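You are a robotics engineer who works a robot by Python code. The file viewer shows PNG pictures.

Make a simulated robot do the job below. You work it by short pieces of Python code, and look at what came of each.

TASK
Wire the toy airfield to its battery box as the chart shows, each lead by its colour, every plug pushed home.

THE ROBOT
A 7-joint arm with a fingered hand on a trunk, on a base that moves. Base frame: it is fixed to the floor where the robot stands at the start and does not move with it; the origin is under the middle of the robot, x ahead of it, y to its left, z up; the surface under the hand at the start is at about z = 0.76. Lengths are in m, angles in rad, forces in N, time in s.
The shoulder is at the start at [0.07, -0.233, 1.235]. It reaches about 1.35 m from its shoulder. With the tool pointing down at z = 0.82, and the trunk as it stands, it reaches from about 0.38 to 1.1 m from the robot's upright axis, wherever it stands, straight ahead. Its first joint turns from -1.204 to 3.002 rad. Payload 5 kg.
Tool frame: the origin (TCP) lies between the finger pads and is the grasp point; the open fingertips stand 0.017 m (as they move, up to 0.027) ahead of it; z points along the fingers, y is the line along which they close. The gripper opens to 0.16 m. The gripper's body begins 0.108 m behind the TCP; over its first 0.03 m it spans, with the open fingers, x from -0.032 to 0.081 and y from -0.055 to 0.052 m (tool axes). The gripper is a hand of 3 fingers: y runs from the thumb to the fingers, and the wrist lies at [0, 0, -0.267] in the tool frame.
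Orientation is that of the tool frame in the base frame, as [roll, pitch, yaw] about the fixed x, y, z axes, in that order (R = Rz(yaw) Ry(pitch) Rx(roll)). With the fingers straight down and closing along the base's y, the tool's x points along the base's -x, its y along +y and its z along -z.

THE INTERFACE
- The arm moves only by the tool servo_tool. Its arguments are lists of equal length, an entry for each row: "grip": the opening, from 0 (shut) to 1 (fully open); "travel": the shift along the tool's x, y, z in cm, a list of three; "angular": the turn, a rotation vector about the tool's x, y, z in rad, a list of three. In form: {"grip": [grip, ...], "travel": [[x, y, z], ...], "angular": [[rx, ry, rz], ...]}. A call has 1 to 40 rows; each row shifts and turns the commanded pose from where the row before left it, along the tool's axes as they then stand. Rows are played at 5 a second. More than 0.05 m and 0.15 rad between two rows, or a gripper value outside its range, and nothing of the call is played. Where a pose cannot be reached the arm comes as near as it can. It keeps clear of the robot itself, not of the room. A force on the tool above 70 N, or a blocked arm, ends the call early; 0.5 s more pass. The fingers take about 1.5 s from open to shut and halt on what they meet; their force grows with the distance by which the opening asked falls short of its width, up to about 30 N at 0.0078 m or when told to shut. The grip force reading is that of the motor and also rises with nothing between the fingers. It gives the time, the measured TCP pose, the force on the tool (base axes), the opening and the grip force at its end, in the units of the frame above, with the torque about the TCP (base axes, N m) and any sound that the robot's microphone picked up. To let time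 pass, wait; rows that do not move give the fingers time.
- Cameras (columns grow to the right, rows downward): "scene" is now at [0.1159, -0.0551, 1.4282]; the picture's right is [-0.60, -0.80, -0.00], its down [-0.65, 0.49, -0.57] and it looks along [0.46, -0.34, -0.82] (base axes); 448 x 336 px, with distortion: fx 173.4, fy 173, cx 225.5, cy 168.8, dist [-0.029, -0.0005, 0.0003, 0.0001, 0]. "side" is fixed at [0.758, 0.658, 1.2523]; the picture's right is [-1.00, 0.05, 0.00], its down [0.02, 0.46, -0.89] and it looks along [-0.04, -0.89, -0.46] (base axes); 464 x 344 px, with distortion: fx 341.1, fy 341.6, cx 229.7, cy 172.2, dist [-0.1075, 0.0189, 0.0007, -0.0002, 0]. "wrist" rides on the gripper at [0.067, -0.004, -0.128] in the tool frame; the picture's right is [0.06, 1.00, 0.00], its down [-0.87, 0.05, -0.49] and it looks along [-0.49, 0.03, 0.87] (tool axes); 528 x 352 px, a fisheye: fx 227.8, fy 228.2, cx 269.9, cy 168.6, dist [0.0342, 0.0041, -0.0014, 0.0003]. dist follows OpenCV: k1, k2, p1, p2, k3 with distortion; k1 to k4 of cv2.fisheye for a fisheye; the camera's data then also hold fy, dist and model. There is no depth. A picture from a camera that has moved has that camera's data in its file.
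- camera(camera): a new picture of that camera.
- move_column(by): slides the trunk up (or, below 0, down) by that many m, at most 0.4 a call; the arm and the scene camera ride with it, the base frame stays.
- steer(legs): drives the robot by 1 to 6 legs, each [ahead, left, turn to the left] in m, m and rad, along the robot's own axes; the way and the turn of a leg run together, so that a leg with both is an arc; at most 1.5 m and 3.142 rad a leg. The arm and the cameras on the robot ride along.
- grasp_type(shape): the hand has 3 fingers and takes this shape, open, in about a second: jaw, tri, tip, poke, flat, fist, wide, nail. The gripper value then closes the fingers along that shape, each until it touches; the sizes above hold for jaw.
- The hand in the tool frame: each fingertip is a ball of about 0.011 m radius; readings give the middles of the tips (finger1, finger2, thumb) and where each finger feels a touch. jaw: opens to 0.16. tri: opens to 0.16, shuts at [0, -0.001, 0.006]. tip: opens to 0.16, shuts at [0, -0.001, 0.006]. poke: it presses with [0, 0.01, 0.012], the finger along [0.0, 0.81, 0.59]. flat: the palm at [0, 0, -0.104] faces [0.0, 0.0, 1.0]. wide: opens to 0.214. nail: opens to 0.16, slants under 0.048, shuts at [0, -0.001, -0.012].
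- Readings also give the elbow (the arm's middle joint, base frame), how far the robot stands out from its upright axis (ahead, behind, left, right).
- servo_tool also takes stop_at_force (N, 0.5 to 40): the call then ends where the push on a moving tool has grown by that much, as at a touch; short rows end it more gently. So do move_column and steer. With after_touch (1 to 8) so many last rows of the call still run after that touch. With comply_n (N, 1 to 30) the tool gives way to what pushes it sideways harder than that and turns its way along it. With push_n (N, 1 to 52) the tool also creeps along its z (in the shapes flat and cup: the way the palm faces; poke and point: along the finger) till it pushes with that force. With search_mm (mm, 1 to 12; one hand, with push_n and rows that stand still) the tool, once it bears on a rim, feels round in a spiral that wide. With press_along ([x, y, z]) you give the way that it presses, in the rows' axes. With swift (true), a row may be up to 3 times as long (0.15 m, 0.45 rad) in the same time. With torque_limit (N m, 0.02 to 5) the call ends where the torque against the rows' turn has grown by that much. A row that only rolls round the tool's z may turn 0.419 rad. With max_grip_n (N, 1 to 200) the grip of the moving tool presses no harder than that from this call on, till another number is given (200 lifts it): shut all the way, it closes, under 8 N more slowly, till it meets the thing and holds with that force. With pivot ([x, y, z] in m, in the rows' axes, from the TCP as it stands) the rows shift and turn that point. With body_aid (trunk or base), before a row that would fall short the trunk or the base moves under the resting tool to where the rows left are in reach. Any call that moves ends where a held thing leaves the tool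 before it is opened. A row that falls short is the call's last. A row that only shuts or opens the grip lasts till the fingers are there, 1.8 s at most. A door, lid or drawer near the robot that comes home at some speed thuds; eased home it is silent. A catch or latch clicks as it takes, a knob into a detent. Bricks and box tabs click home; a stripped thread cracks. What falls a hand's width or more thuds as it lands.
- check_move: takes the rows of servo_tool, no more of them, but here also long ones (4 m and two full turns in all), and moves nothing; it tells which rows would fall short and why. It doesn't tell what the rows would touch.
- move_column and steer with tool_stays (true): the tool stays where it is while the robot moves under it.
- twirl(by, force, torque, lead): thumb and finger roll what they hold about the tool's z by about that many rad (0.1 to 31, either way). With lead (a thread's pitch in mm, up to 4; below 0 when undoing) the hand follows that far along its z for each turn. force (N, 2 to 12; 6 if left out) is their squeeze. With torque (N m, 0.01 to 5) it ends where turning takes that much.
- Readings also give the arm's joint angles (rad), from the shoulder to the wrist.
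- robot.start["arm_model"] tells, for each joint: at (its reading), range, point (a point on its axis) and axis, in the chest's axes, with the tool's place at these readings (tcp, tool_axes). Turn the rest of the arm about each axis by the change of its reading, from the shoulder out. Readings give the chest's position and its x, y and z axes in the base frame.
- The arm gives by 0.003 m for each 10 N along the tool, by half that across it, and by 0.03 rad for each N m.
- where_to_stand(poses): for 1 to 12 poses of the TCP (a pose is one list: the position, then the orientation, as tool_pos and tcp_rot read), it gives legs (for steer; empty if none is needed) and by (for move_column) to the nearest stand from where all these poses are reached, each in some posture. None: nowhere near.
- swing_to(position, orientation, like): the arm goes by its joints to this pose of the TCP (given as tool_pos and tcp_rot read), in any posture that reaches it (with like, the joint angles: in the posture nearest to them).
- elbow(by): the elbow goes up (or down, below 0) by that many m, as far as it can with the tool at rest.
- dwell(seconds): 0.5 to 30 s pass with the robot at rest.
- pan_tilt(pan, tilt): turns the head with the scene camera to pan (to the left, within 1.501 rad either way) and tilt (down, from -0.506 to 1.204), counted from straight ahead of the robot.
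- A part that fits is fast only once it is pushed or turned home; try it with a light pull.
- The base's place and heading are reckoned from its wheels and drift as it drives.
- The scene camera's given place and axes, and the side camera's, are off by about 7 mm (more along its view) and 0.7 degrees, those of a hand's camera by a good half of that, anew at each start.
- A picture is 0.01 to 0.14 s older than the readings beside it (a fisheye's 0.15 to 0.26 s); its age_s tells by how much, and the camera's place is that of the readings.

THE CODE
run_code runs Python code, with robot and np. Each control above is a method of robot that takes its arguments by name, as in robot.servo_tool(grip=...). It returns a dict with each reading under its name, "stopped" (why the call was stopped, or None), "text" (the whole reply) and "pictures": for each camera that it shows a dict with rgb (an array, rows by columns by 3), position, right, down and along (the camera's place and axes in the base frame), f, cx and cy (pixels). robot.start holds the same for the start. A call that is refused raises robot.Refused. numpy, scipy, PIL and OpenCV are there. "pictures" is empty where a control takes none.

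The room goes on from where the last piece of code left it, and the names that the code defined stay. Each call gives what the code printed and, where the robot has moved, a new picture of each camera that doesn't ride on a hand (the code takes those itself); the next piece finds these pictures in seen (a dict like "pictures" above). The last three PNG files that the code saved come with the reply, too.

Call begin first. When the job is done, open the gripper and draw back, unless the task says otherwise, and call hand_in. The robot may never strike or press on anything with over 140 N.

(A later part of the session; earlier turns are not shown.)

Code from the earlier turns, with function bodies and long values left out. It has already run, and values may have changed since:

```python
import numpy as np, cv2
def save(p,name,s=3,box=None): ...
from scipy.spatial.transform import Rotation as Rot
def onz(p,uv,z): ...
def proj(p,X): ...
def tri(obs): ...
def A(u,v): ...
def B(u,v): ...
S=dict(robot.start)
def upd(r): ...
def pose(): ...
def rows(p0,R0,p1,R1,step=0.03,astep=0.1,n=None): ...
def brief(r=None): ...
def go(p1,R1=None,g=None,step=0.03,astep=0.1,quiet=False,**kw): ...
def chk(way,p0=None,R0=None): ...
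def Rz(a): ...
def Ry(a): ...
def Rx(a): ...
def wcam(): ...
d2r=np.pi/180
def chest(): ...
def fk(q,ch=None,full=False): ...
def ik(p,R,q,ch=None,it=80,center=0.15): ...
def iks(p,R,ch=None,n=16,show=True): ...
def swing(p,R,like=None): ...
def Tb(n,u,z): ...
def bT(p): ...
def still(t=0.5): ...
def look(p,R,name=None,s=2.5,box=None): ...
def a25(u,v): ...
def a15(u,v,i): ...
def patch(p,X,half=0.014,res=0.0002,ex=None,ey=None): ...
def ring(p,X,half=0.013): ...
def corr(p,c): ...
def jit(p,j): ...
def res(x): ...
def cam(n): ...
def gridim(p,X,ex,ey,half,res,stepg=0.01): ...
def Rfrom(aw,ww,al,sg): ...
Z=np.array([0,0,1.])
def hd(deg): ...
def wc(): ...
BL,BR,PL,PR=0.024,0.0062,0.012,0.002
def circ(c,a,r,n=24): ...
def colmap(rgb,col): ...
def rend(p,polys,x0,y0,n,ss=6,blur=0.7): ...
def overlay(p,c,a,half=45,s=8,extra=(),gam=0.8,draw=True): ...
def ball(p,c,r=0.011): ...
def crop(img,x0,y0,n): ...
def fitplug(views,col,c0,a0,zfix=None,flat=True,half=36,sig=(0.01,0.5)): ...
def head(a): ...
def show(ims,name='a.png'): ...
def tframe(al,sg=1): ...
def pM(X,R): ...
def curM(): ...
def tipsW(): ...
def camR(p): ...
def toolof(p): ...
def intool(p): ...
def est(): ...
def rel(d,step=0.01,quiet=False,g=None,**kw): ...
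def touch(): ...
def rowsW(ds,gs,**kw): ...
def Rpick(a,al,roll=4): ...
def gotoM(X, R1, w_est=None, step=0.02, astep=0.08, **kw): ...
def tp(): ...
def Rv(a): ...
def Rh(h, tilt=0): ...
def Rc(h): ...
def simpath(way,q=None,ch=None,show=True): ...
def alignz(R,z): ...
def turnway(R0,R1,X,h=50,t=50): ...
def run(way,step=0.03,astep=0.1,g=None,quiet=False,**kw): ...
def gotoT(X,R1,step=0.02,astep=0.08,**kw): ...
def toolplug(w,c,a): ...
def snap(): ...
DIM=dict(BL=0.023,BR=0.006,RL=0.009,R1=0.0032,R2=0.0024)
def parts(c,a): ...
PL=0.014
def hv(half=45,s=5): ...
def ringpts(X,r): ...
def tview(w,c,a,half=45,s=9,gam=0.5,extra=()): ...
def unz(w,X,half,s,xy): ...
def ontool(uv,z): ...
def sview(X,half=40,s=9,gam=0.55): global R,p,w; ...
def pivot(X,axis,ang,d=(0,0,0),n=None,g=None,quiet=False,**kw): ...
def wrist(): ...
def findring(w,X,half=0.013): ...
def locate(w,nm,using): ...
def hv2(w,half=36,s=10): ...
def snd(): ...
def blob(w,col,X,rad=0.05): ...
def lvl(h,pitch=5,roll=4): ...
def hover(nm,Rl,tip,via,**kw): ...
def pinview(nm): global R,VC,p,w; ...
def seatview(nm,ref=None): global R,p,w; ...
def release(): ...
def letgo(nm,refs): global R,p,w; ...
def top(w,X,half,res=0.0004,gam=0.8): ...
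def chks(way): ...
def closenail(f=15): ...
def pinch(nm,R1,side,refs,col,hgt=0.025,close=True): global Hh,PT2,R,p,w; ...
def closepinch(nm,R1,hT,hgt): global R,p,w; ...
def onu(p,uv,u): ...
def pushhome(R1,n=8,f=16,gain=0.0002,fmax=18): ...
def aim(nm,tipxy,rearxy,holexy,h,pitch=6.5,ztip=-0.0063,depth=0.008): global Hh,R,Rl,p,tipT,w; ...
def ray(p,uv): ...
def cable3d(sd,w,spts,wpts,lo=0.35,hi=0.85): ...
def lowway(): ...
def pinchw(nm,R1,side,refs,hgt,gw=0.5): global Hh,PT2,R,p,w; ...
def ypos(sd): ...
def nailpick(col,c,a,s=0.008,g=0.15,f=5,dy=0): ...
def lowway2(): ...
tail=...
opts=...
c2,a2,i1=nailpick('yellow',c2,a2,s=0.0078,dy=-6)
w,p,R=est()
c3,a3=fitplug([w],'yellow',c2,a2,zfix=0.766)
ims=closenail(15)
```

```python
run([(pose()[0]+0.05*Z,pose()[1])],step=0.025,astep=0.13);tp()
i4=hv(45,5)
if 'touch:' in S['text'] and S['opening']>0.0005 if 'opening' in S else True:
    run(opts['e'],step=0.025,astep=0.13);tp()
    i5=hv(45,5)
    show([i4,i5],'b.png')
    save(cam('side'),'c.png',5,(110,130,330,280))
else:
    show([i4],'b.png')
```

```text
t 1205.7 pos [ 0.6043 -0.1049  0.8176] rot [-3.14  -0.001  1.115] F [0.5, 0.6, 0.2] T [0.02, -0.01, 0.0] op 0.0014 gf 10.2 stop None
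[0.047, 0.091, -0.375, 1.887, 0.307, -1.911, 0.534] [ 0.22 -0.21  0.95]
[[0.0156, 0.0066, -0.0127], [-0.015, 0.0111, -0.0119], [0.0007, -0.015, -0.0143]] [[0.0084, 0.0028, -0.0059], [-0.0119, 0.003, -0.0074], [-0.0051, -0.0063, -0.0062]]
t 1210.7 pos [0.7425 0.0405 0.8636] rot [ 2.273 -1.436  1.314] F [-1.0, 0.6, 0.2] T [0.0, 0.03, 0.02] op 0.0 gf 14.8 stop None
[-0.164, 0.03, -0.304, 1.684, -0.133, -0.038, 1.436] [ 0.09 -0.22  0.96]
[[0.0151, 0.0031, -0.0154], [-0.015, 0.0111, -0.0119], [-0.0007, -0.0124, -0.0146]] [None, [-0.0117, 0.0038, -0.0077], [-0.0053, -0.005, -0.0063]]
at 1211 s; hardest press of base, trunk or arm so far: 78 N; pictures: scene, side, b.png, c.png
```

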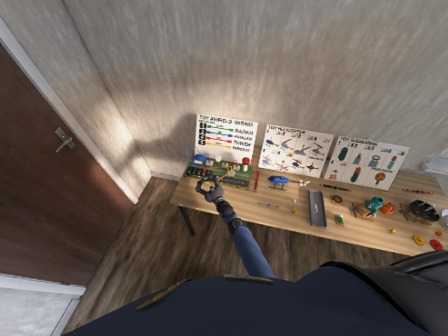

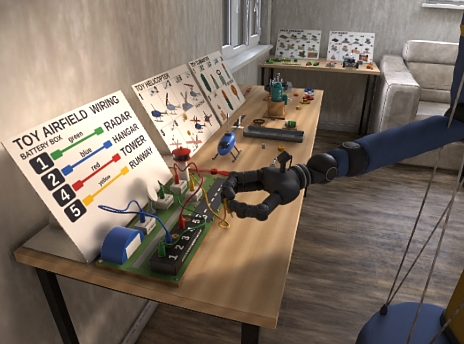

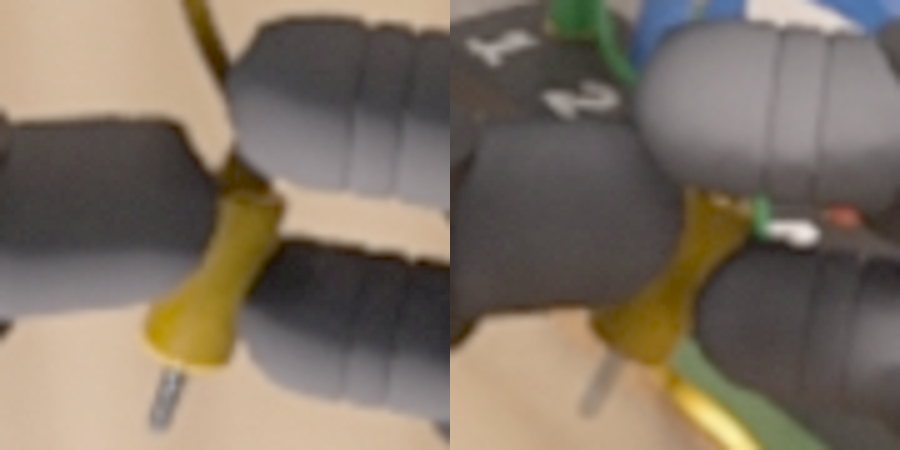

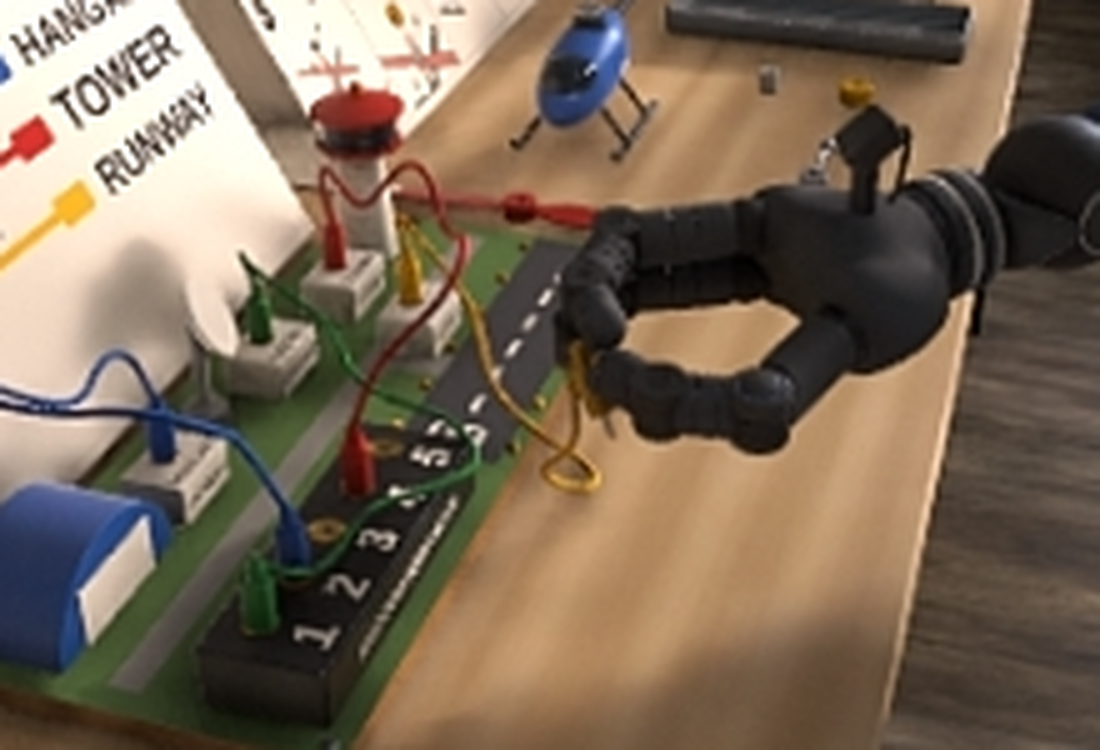

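```python
from scipy.spatial.transform import Slerp
p0,R0=pose();Re=Rc(30)
sl=Slerp([0,1],Rot.from_matrix([R0,Re]))
Rm=lambda t: sl([t]).as_matrix()[0]
way=[(Tb(.672,.282,.825),Rm(0.33)),(Tb(.655,.275,.80),Rm(0.66)),(Tb(.635,.268,.778),Re)]
r=run(way,step=0.025,astep=0.13);tp()
if not r['stopped']:
    go(Tb(.635,.268,.763),Re,step=0.005,stop_at_force=3);tp()
w=cam('wrist');save(w,'a.png',2)
```

```text
t 1214.3 pos [0.6886 0.0347 0.778 ] rot [-3.139 -0.004  0.174] F [-0.1, -1.2, 0.3] T [0.04, 0.01, 0.02] op 0.0 gf 14.7 stop None
[0.25, -0.023, -0.574, 1.552, 0.522, -1.798, 1.45] [ 0.29 -0.11  0.98]
[[0.0151, 0.0031, -0.0154], [-0.015, 0.0111, -0.0119], [0.001, -0.0122, -0.0136]] [None, [-0.0123, 0.004, -0.0076], [-0.0054, -0.0056, -0.0059]]
t 1215.8 pos [0.6881 0.0341 0.7635] rot [3.135 0.    0.175] F [0.1, 0.7, -0.2] T [0.0, -0.01, 0.0] op 0.0 gf 15.2 stop None
[[0.0151, 0.0031, -0.0154], [-0.015, 0.0111, -0.0119], [0.001, -0.0122, -0.0136]] [None, [-0.0122, 0.0039, -0.0077], [-0.0048, -0.0048, -0.0064]]
at 1216 s; hardest press of base, trunk or arm so far: 78 N; pictures: scene, side, a.png
```

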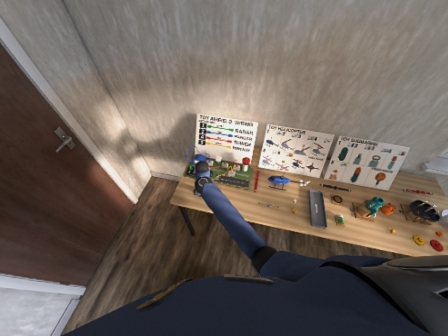

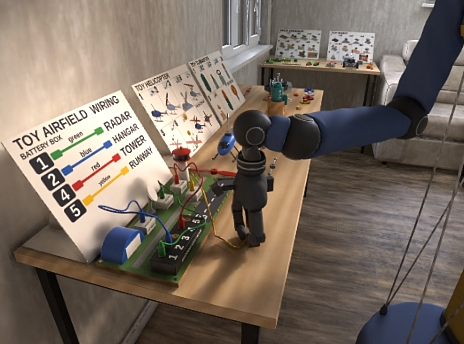

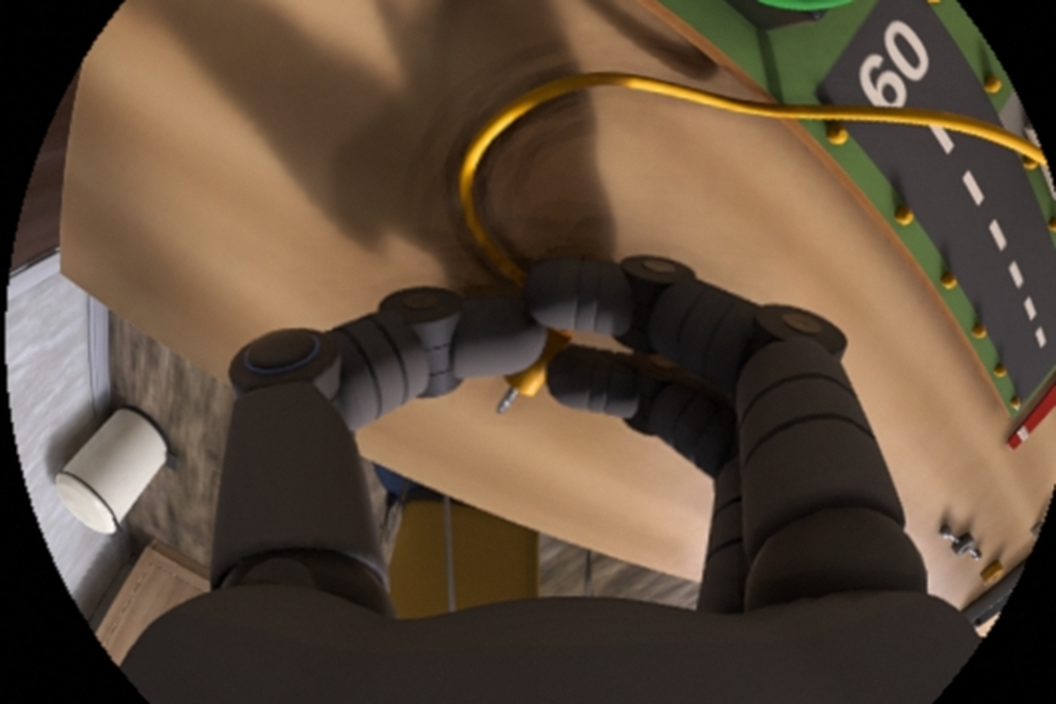

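```python
rowsW([-0.001*Z]*3,[0]*3,stop_at_force=3)
rowsW([[0,0,0]]*8,[0.02,0.04,0.06,0.08,0.11,0.14,0.17,0.2]);tp()
i1=hv(70,5)
rel([0,0,0.035],step=0.008);still()
w,p,R=est();save(w,'a.png',2);show([i1],'b.png')
```

```text
t 1217.1 pos [0.6887 0.0339 0.7613] rot [3.135 0.    0.175] F [-0.6, 0.5, 0.3] T [0.01, -0.02, -0.04] op 0.0 gf 14.4 stop stopped in row 3: the force on the tool changed by as much as was asked; the commanded pose now lies on the row's line, as far along as the tool got
t 1220.7 pos [0.6887 0.0338 0.761 ] rot [3.135 0.    0.175] F [-0.1, 0.1, 0.2] T [-0.03, -0.01, -0.02] op 0.0297 gf 0.0 stop None
[[0.0152, 0.0269, -0.0111], [-0.0152, 0.026, -0.0115], [-0.0005, -0.0279, -0.0126]] no touch
t 1222.2 pos [0.6892 0.0319 0.7975] rot [3.135 0.    0.175] F [0.4, -0.7, -0.5] T [0.04, 0.04, 0.01] op 0.0298 gf 0.1 stop None
at 1223 s; hardest press of base, trunk or arm so far: 78 N; pictures: scene, side, a.png, b.png
```

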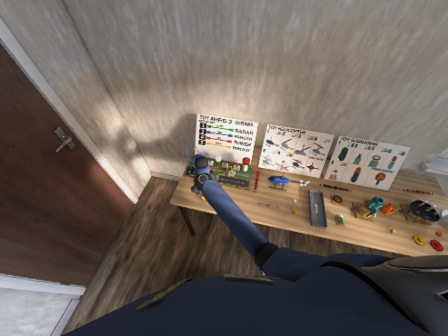

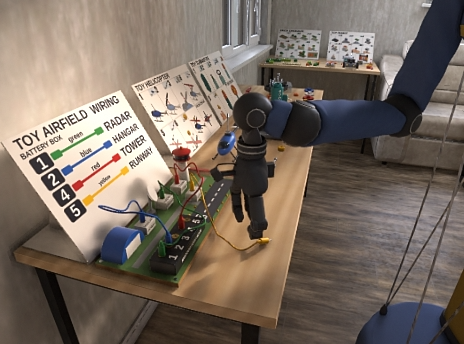

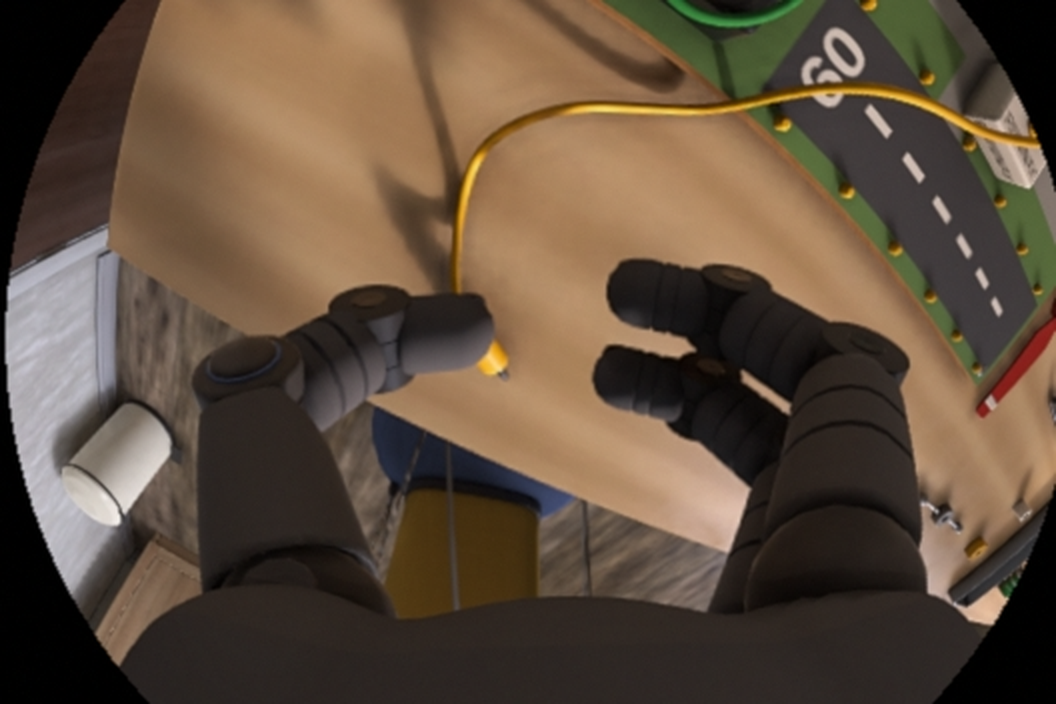

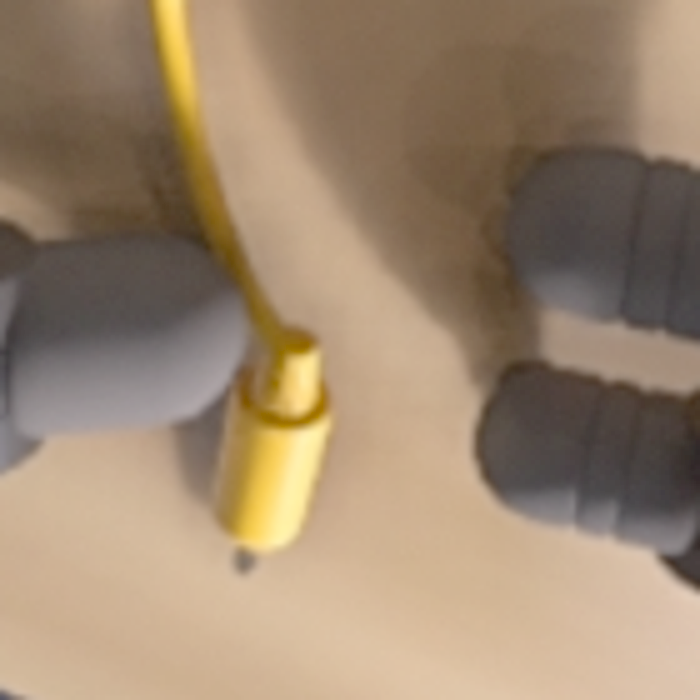

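```python
c2=onz(w,np.array([487/2,350/2]),0.766);print(bT(c2))
tipp=onz(w,np.array([506/2,378/2]),0.766);a2=tipp-c2;a2/=np.linalg.norm(a2);print(head(a2))
R1=Rv(a2);X=c2-a2*0.0078+R1[:,1]*0.001;X[2]=0.80
print(chks([(X,R1)]) )
gotoT(X,R1,step=0.015,astep=0.08,quiet=True);still()
w,p,R=est();c2,a2=fitplug([w],'yellow',c2,a2,zfix=0.766);print('plug',bT(c2),head(a2),toolplug(w,c2,a2))
save(w,'a.png',2);show([overlay(w,c2,a2,half=50,s=7,gam=0.6),overlay(w,c2,a2,half=50,s=7,gam=0.6,draw=False)],'b.png')
save(cam('side'),'c.png',8,(200,190,300,280))
```

```text
[0.5977 0.2699 0.766 ]
-118.86672638038581
(2, 'every row is in reach')
plug [0.6009 0.2738 0.766 ] -125.8710905344666 (array([-0.0027,  0.002 ,  0.0349]), array([-0.993 , -0.1185, -0.0015]))
at 1225 s; hardest press of base, trunk or arm so far: 78 N; pictures: scene, side, a.png, b.png, c.png
```

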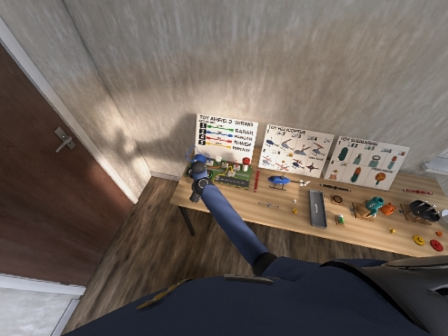

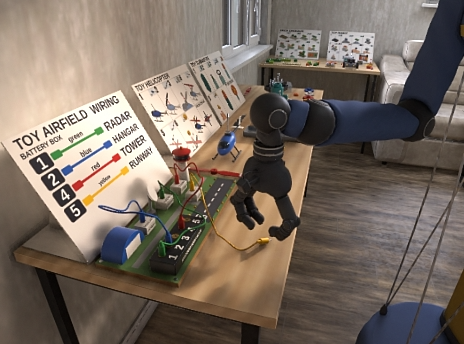

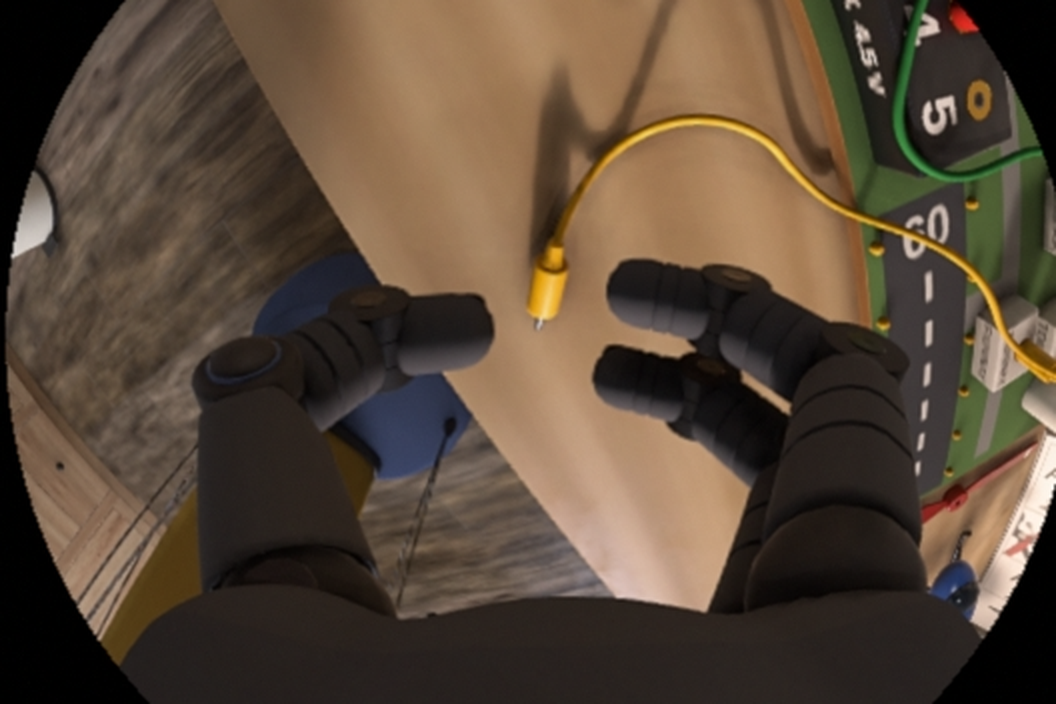

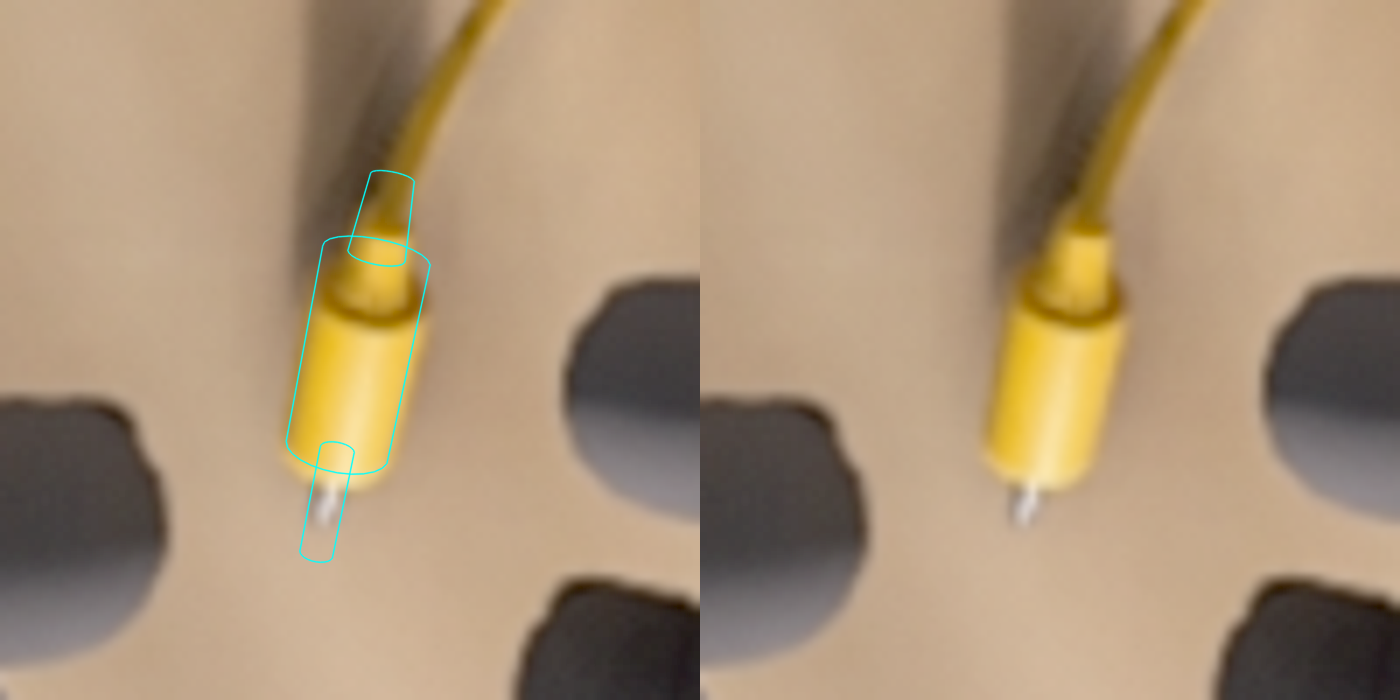

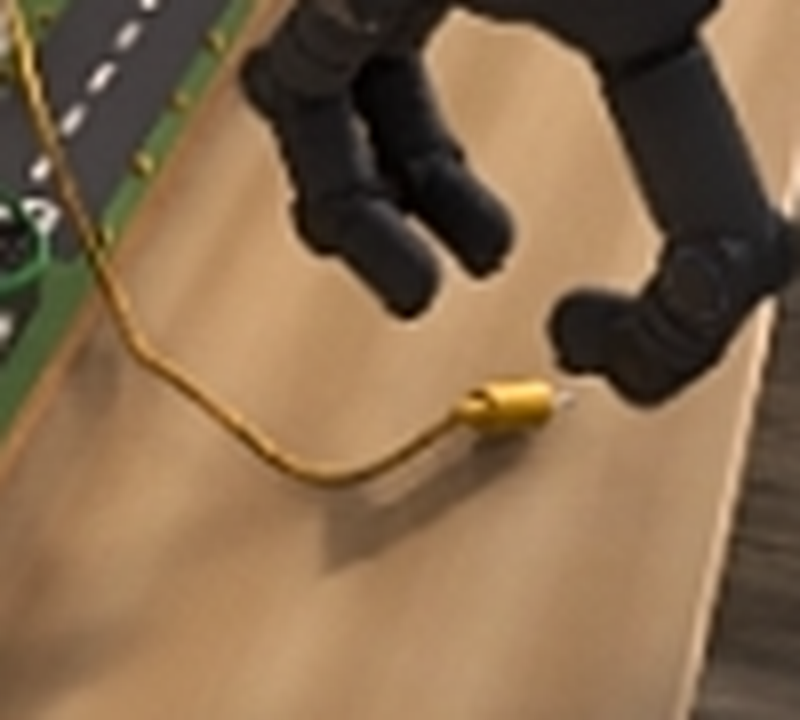

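```python
views=[w]
p0,R0=pose()
for d in [R0@np.array([-0.06,0.0,-0.005]), R0@np.array([-0.05,0.05,-0.005])]:
    go(p0+d,step=0.02,quiet=True);still();w_,p,R=est();views.append(w_)
show([overlay(v,c2,a2,half=40,s=6,gam=0.6) for v in views])
```

```text
at 1228 s; hardest press of base, trunk or arm so far: 78 N; pictures: scene, side, a.png
```

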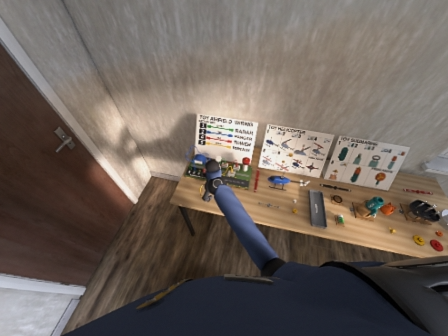

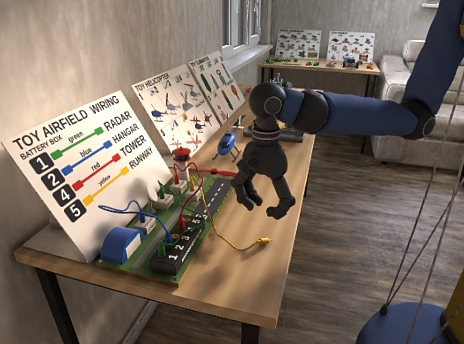

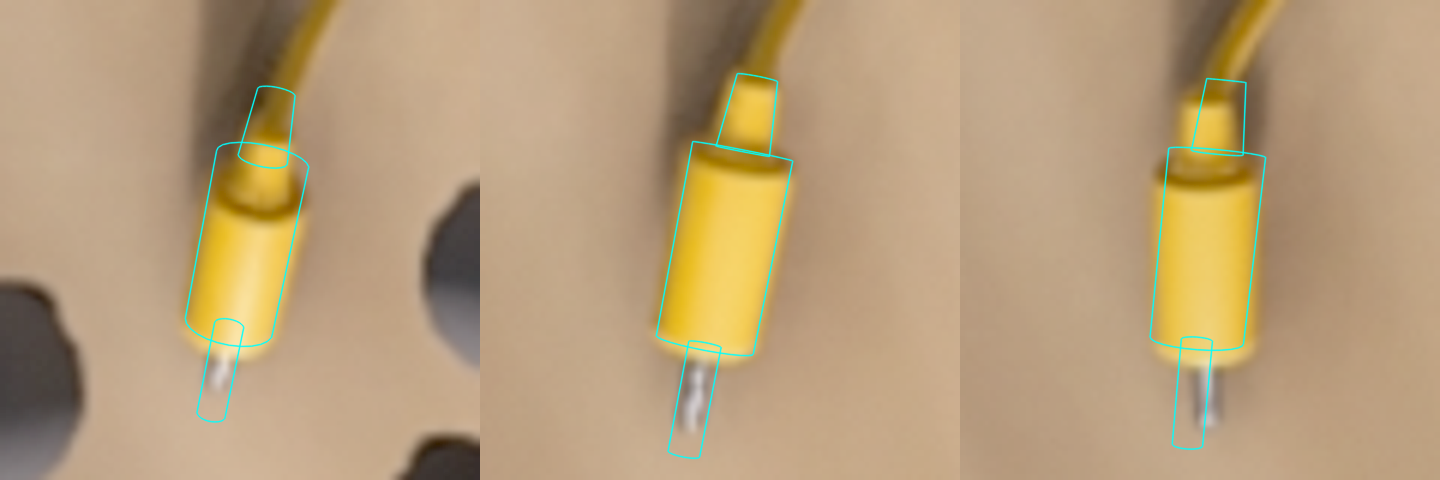

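```python
print(DIM,PR,PL)
a0=a2*np.cos(0.3)-Z*np.sin(0.3)
c3,a3=fitplug(views,'yellow',c2+0.003*Z,a0,flat=False)
print(bT(c3),head(a3),np.degrees(np.arcsin(a3[2])))
h=DIM['BL']/2
print('tip',bT(c3+a3*(h+PL)),'front',bT(c3+a3*h),'rear',bT(c3-a3*h),'tail',bT(c3-a3*(h+DIM['RL'])))
show([overlay(v,c3,a3,half=40,s=6,gam=0.6) for v in views])
```

```text
{'BL': 0.024, 'BR': 0.006, 'RL': 0.009, 'R1': 0.0032, 'R2': 0.0024} 0.002 0.014
[0.6012 0.2742 0.7678] -124.27028182974155 -7.635397739377748
tip [0.5867 0.2529 0.7643] front [0.5945 0.2643 0.7662] rear [0.6079 0.284  0.7694] tail [0.6129 0.2914 0.7706]
at 1228 s; hardest press of base, trunk or arm so far: 78 N; pictures: a.png
```

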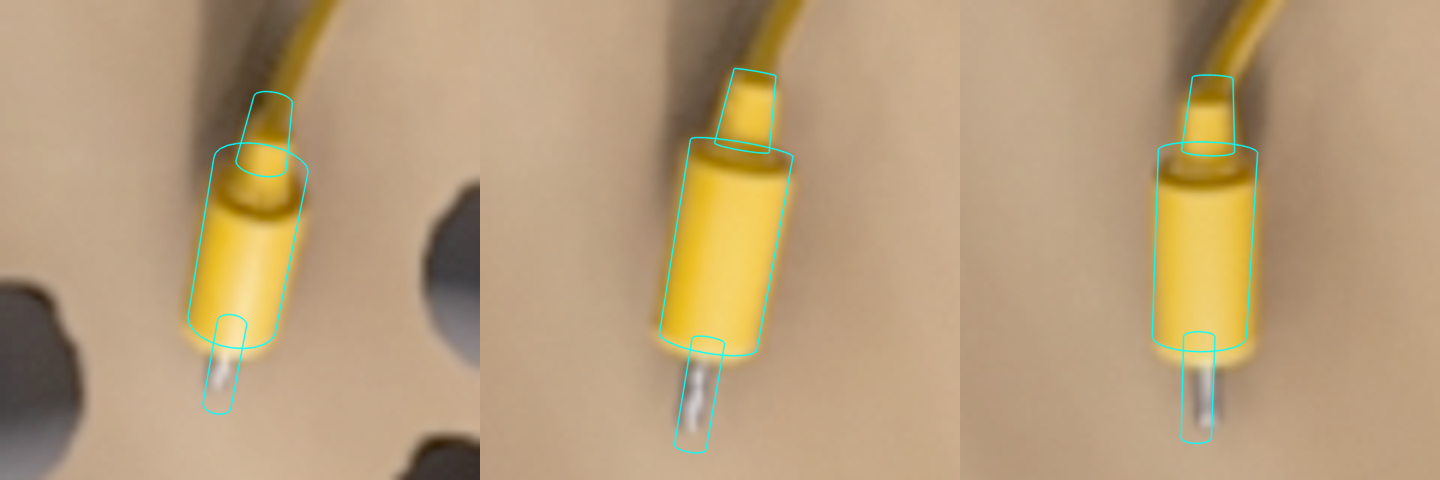

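```python
from scipy.optimize import least_squares
pts=[[(217,390),(224,361),(260,221),(272,143)],[(211,432),(223,364),(258,175),(274,86)],[(249,427),(245,367),(243,189),(247,104)]]
def px(v,c,half,s,xy):
    uv=proj(v,c);return np.array([int(uv[0])-half,int(uv[1])-half])+(np.array(xy)+0.5)/s-0.5
obs=[[px(v,c3,40,6,q) for q in P_] for v,P_ in zip(views,pts)]
def mp(v,c,a):
    u_=np.array(v['position'])-c;u_-=a*(u_@a);u_/=np.linalg.norm(u_)
    return np.array([c+a*(h+PL),c+a*h+u_*0.006,c-a*h+u_*0.006,c-a*(h+0.009)+u_*0.0024])
def un(x): return c3+x[:3]*1e-3, hd(x[3])*np.cos(x[4]*d2r)-Z*np.sin(x[4]*d2r)
def res(x):
    c,a=un(x);return np.concatenate([(proj(v,mp(v,c,a))-np.array(o)).ravel() for v,o in zip(views,obs)])
s_=least_squares(res,[0,0,0,-124,15]);c4,a4=un(s_.x);print(s_.x,np.round(s_.fun,1))
print(bT(c4),'tip',bT(c4+a4*(h+PL)),'front',bT(c4+a4*h),'rear',bT(c4-a4*h),'tail',bT(c4-a4*(h+DIM['RL'])))
show([overlay(v,c4,a4,half=40,s=6,gam=0.6) for v in views])
```

```text
[  -0.564    -0.8728    1.7332 -124.6327   20.2781] [ 0.3 -0.1  0.4 -1.2 -0.7 -0.3  0.1  0.   0.1  1.   0.4  0.1  0.6  0.6  0.7  1.1 -0.7  0.1 -0.3 -0.8 -0.3 -0.5 -0.9 -0.3]
[0.601  0.2731 0.7695] tip [0.5871 0.2531 0.7605] front [0.5946 0.2639 0.7653] rear [0.6074 0.2824 0.7737] tail [0.6121 0.2894 0.7768]
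at 1228 s; hardest press of base, trunk or arm so far: 78 N; pictures: a.png
```

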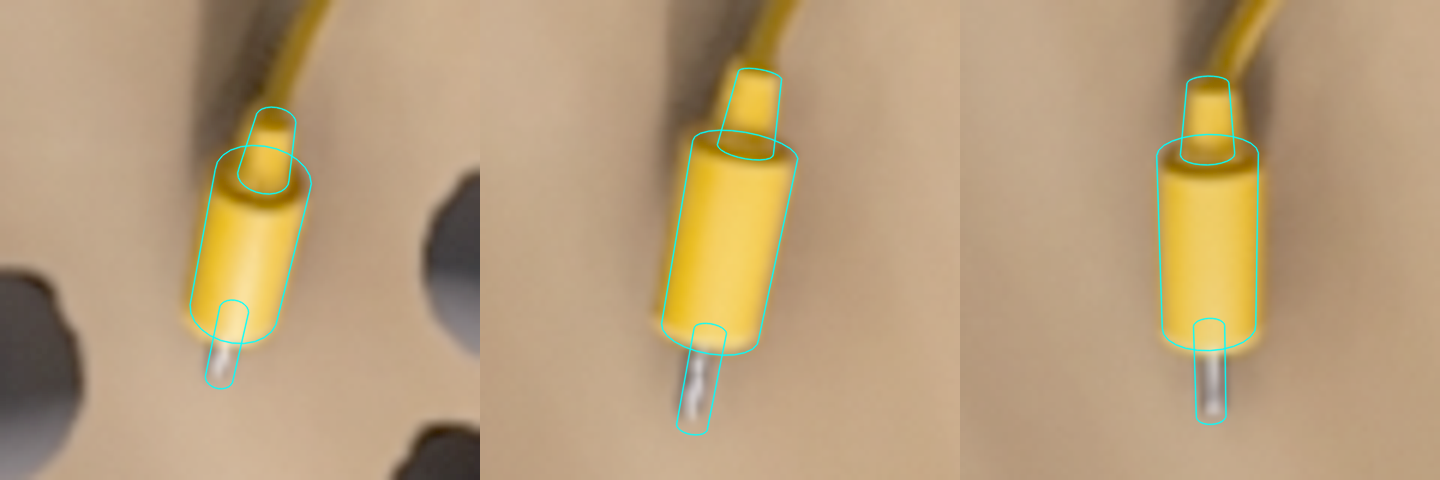

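```python
th=16*d2r;hh=head(a4)
ah=hd(hh);x_=-ah*np.cos(th)+Z*np.sin(th);z_=-Z*np.cos(th)-ah*np.sin(th);R1=np.stack([x_,np.cross(z_,x_),z_],1)
def tg(zp): return c4-R1@np.array([-0.007,-0.001,zp])
Rl=lvl(45,5,6)
sl=Slerp([0,1],Rot.from_matrix([R1,Rl]));Rm=lambda t: sl([t]).as_matrix()[0]
way2=[(tg(-0.007)+0.03*Z,R1),(Tb(.645,.28,.83),Rm(0.4)),(Tb(.69,.285,.858),Rl)]+tail[:3]
print(chks([(tg(0.03),R1),(tg(-0.007),R1)]+way2))
print([np.round(bT(t[0]),3) for t in tail])
rowsW([[0,0,0]]*2,[0.16]*2)
gotoT(tg(0.03),R1,step=0.02,astep=0.08,quiet=True);still()
gotoT(tg(0.006),R1,step=0.006,astep=0.05,quiet=True);still()
w,p,R=est();print(toolplug(w,c4,a4))
show([overlay(w,c4,a4,half=50,s=7,gam=0.6),overlay(w,c4,a4,half=50,s=7,gam=0.6,draw=False)])
```

```text
(11, 'every row is in reach')
[array([0.74 , 0.275, 0.851]), array([0.785, 0.298, 0.851]), array([0.785, 0.298, 0.845]), array([0.785, 0.298, 0.826])]
t 1229.0 pos [ 0.6537 -0.0164  0.8055] rot [-3.138 -0.001  0.714] F [0.0, 0.0, -0.5] T [0.01, -0.02, 0.04] op 0.0258 gf 0.1 stop None
(array([-0.0084, -0.0014,  0.0049]), array([-0.9972, -0.0002,  0.0742]))
at 1233 s; hardest press of base, trunk or arm so far: 78 N; pictures: scene, side, a.png
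```

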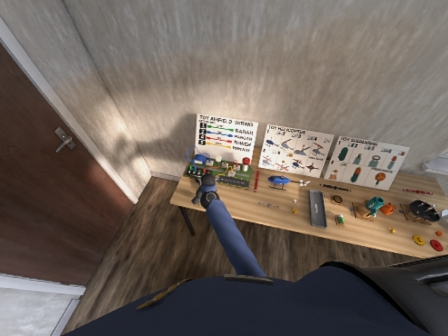

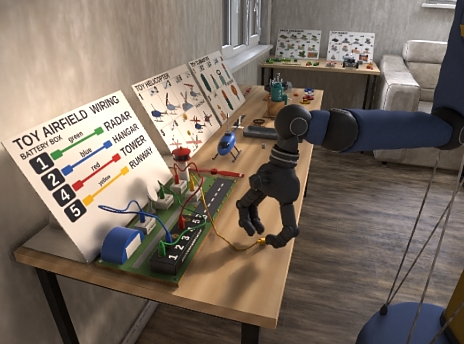

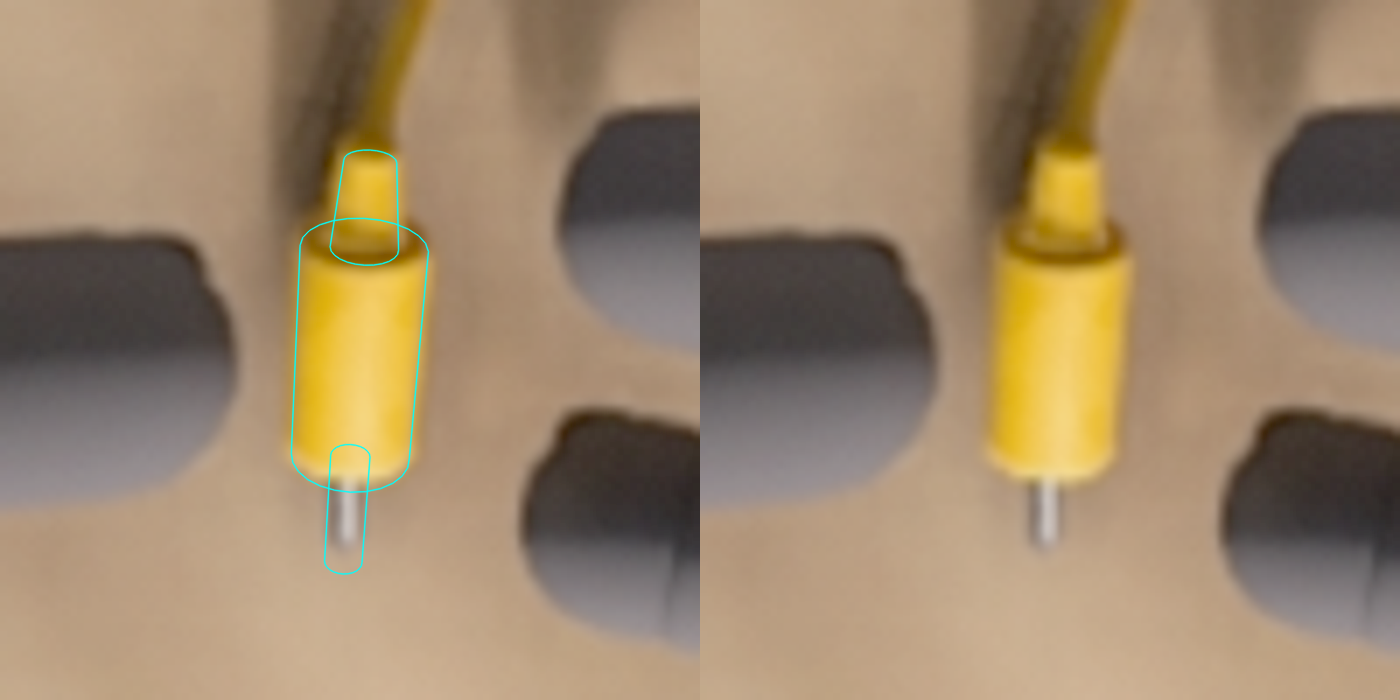

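```python
rowsW([R1[:,2]*0.003]*3+[[0,0,0]]*1,[0.15]*4,stop_at_force=3)
rowsW([[0,0,0]]*7,[0.15]*7,push_n=2);tp()
w,p,R=est();print(toolplug(w,c4,a4))
pw,Rw=toolof(w)
cT=pw+Rw@np.array([-0.007,-0.001,-0.007])
show([overlay(w,cT,-Rw[:,0],half=50,s=7,gam=0.6),overlay(w,cT,a4,half=50,s=7,gam=0.6,draw=False)])
```

```text
t 1233.6 pos [0.6633 0.0531 0.7682] rot [-3.141 -0.279  0.617] F [0.0, 0.2, 1.5] T [-0.03, 0.03, -0.01] op 0.0241 gf 0.0 stop None
t 1235.2 pos [0.6642 0.0535 0.7649] rot [-3.141 -0.279  0.617] F [-0.1, 0.3, 0.4] T [-0.06, 0.01, 0.04] op 0.0241 gf 0.0 stop None
[[0.0154, 0.0214, -0.0125], [-0.0147, 0.0223, -0.0119], [0.0004, -0.0235, -0.0128]] [None, [-0.0209, 0.016, -0.0008], None]
(array([-0.0058, -0.0014, -0.0058]), array([-0.9972, -0.0013,  0.0743]))
at 1235 s; hardest press of base, trunk or arm so far: 78 N; pictures: scene, side, a.png
```

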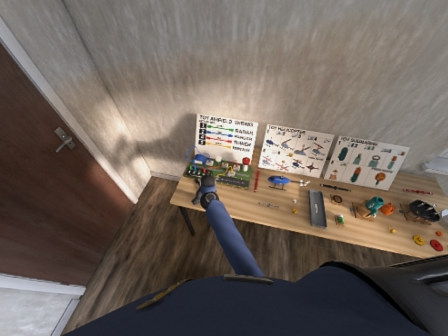

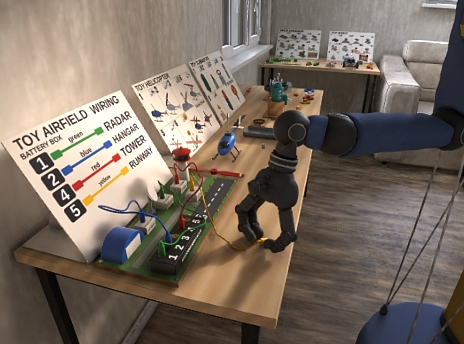

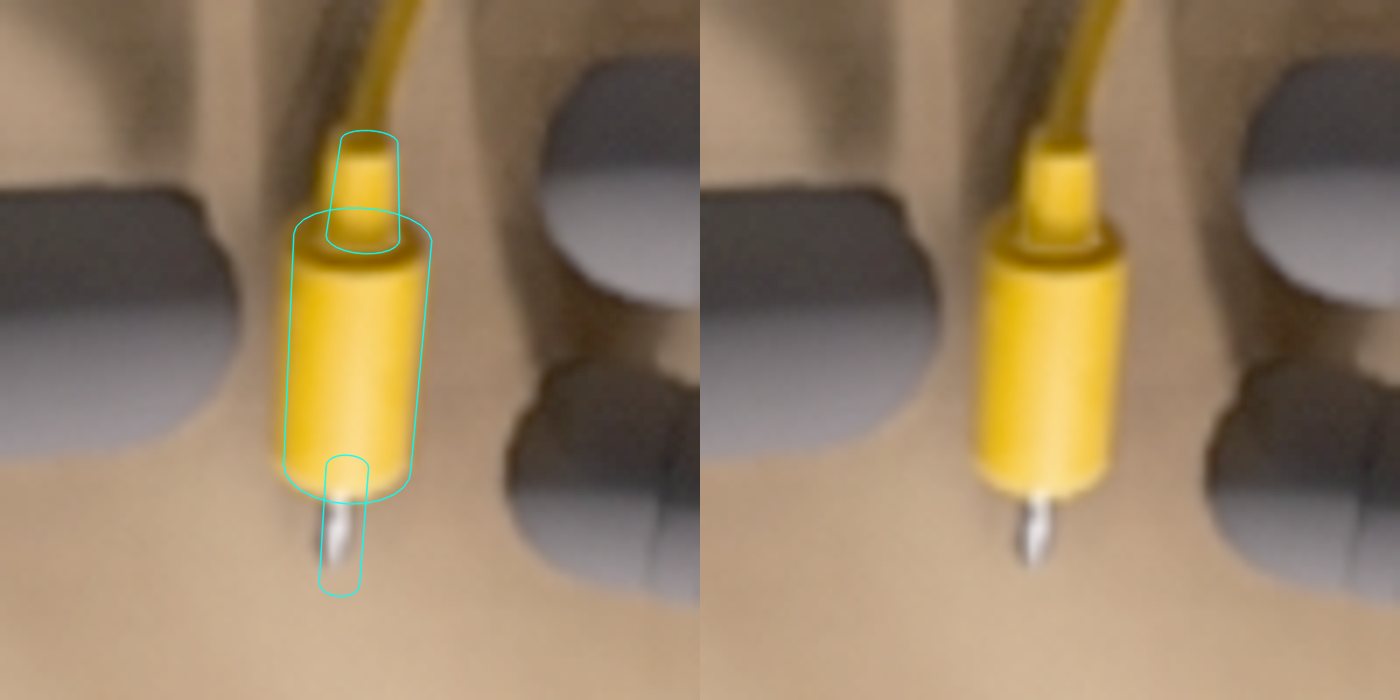

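```python
rowsW([[0,0,0]]*3,[0.15]*3,push_n=3)
rowsW([[0,0,0]]*8,[0.0]*8,push_n=2.5,max_grip_n=15);tp()
i2=hv(45,5)
rel([0,0,0.012],step=0.006);tp();i3=hv(45,5)
show([i2,i3])
```

```text
t 1236.0 pos [0.6655 0.0541 0.7639] rot [ 3.14  -0.277  0.617] F [-0.4, 0.2, 2.1] T [-0.04, 0.04, -0.01] op 0.0241 gf 0.1 stop None
t 1239.5 pos [0.665  0.0538 0.7624] rot [-3.141 -0.277  0.617] F [0.3, 0.5, 1.7] T [0.0, -0.02, 0.0] op 0.0057 gf 15.2 stop None
[[0.0152, 0.0106, -0.0117], [-0.015, 0.0118, -0.013], [-0.0001, -0.0155, -0.0142]] [[0.0136, 0.003, -0.0108], [-0.0151, 0.0047, -0.0096], [0.0006, -0.0078, -0.011]]
t 1240.5 pos [0.6661 0.0544 0.7749] rot [-3.141 -0.279  0.617] F [-0.1, -0.6, -0.6] T [0.0, 0.0, 0.0] op 0.0053 gf 14.9 stop None
[[0.0152, 0.0106, -0.0117], [-0.0155, 0.0138, -0.0121], [-0.0001, -0.0155, -0.0142]] [[0.0141, 0.0025, -0.0114], [-0.0142, 0.0053, -0.0104], [-0.0004, -0.0067, -0.0117]]
at 1241 s; hardest press of base, trunk or arm so far: 78 N; pictures: scene, side, a.png
```

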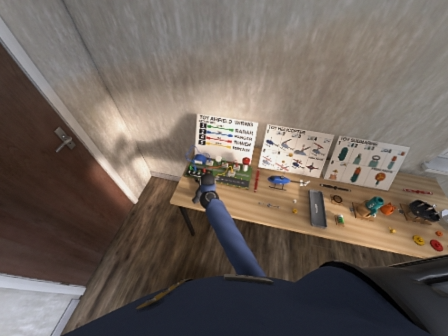

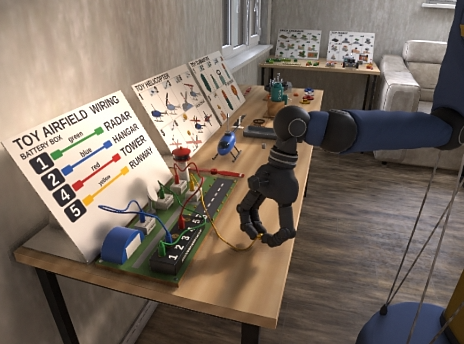

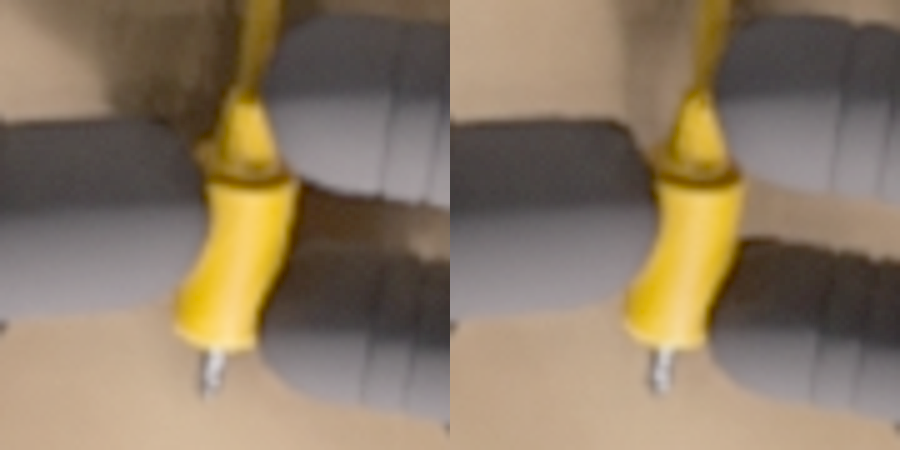

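```python
r=run(way2[:4],step=0.025,astep=0.13,);tp()
i5=hv(45,5);show([i5],'b.png')
w=cam('wrist');save(w,'a.png',2)
save(cam('side'),'c.png',7,(110,130,290,280))
```

```text
t 1244.4 pos [0.7884 0.0069 0.8512] rot [ 2.25  -1.432  1.338] F [0.9, 0.7, 0.1] T [0.0, 0.0, 0.0] op 0.0052 gf 14.4 stop None
[-0.099, 0.012, -0.209, 1.597, -0.229, -0.016, 1.435] [ 0.13 -0.2   0.95]
[[0.0152, 0.0106, -0.0117], [-0.0153, 0.0125, -0.0121], [-0.0001, -0.0155, -0.0142]] [[0.014, 0.0027, -0.011], [-0.0146, 0.0048, -0.0107], [-0.0004, -0.0072, -0.0107]]
at 1244 s; hardest press of base, trunk or arm so far: 78 N; pictures: scene, side, b.png, a.png, c.png
```

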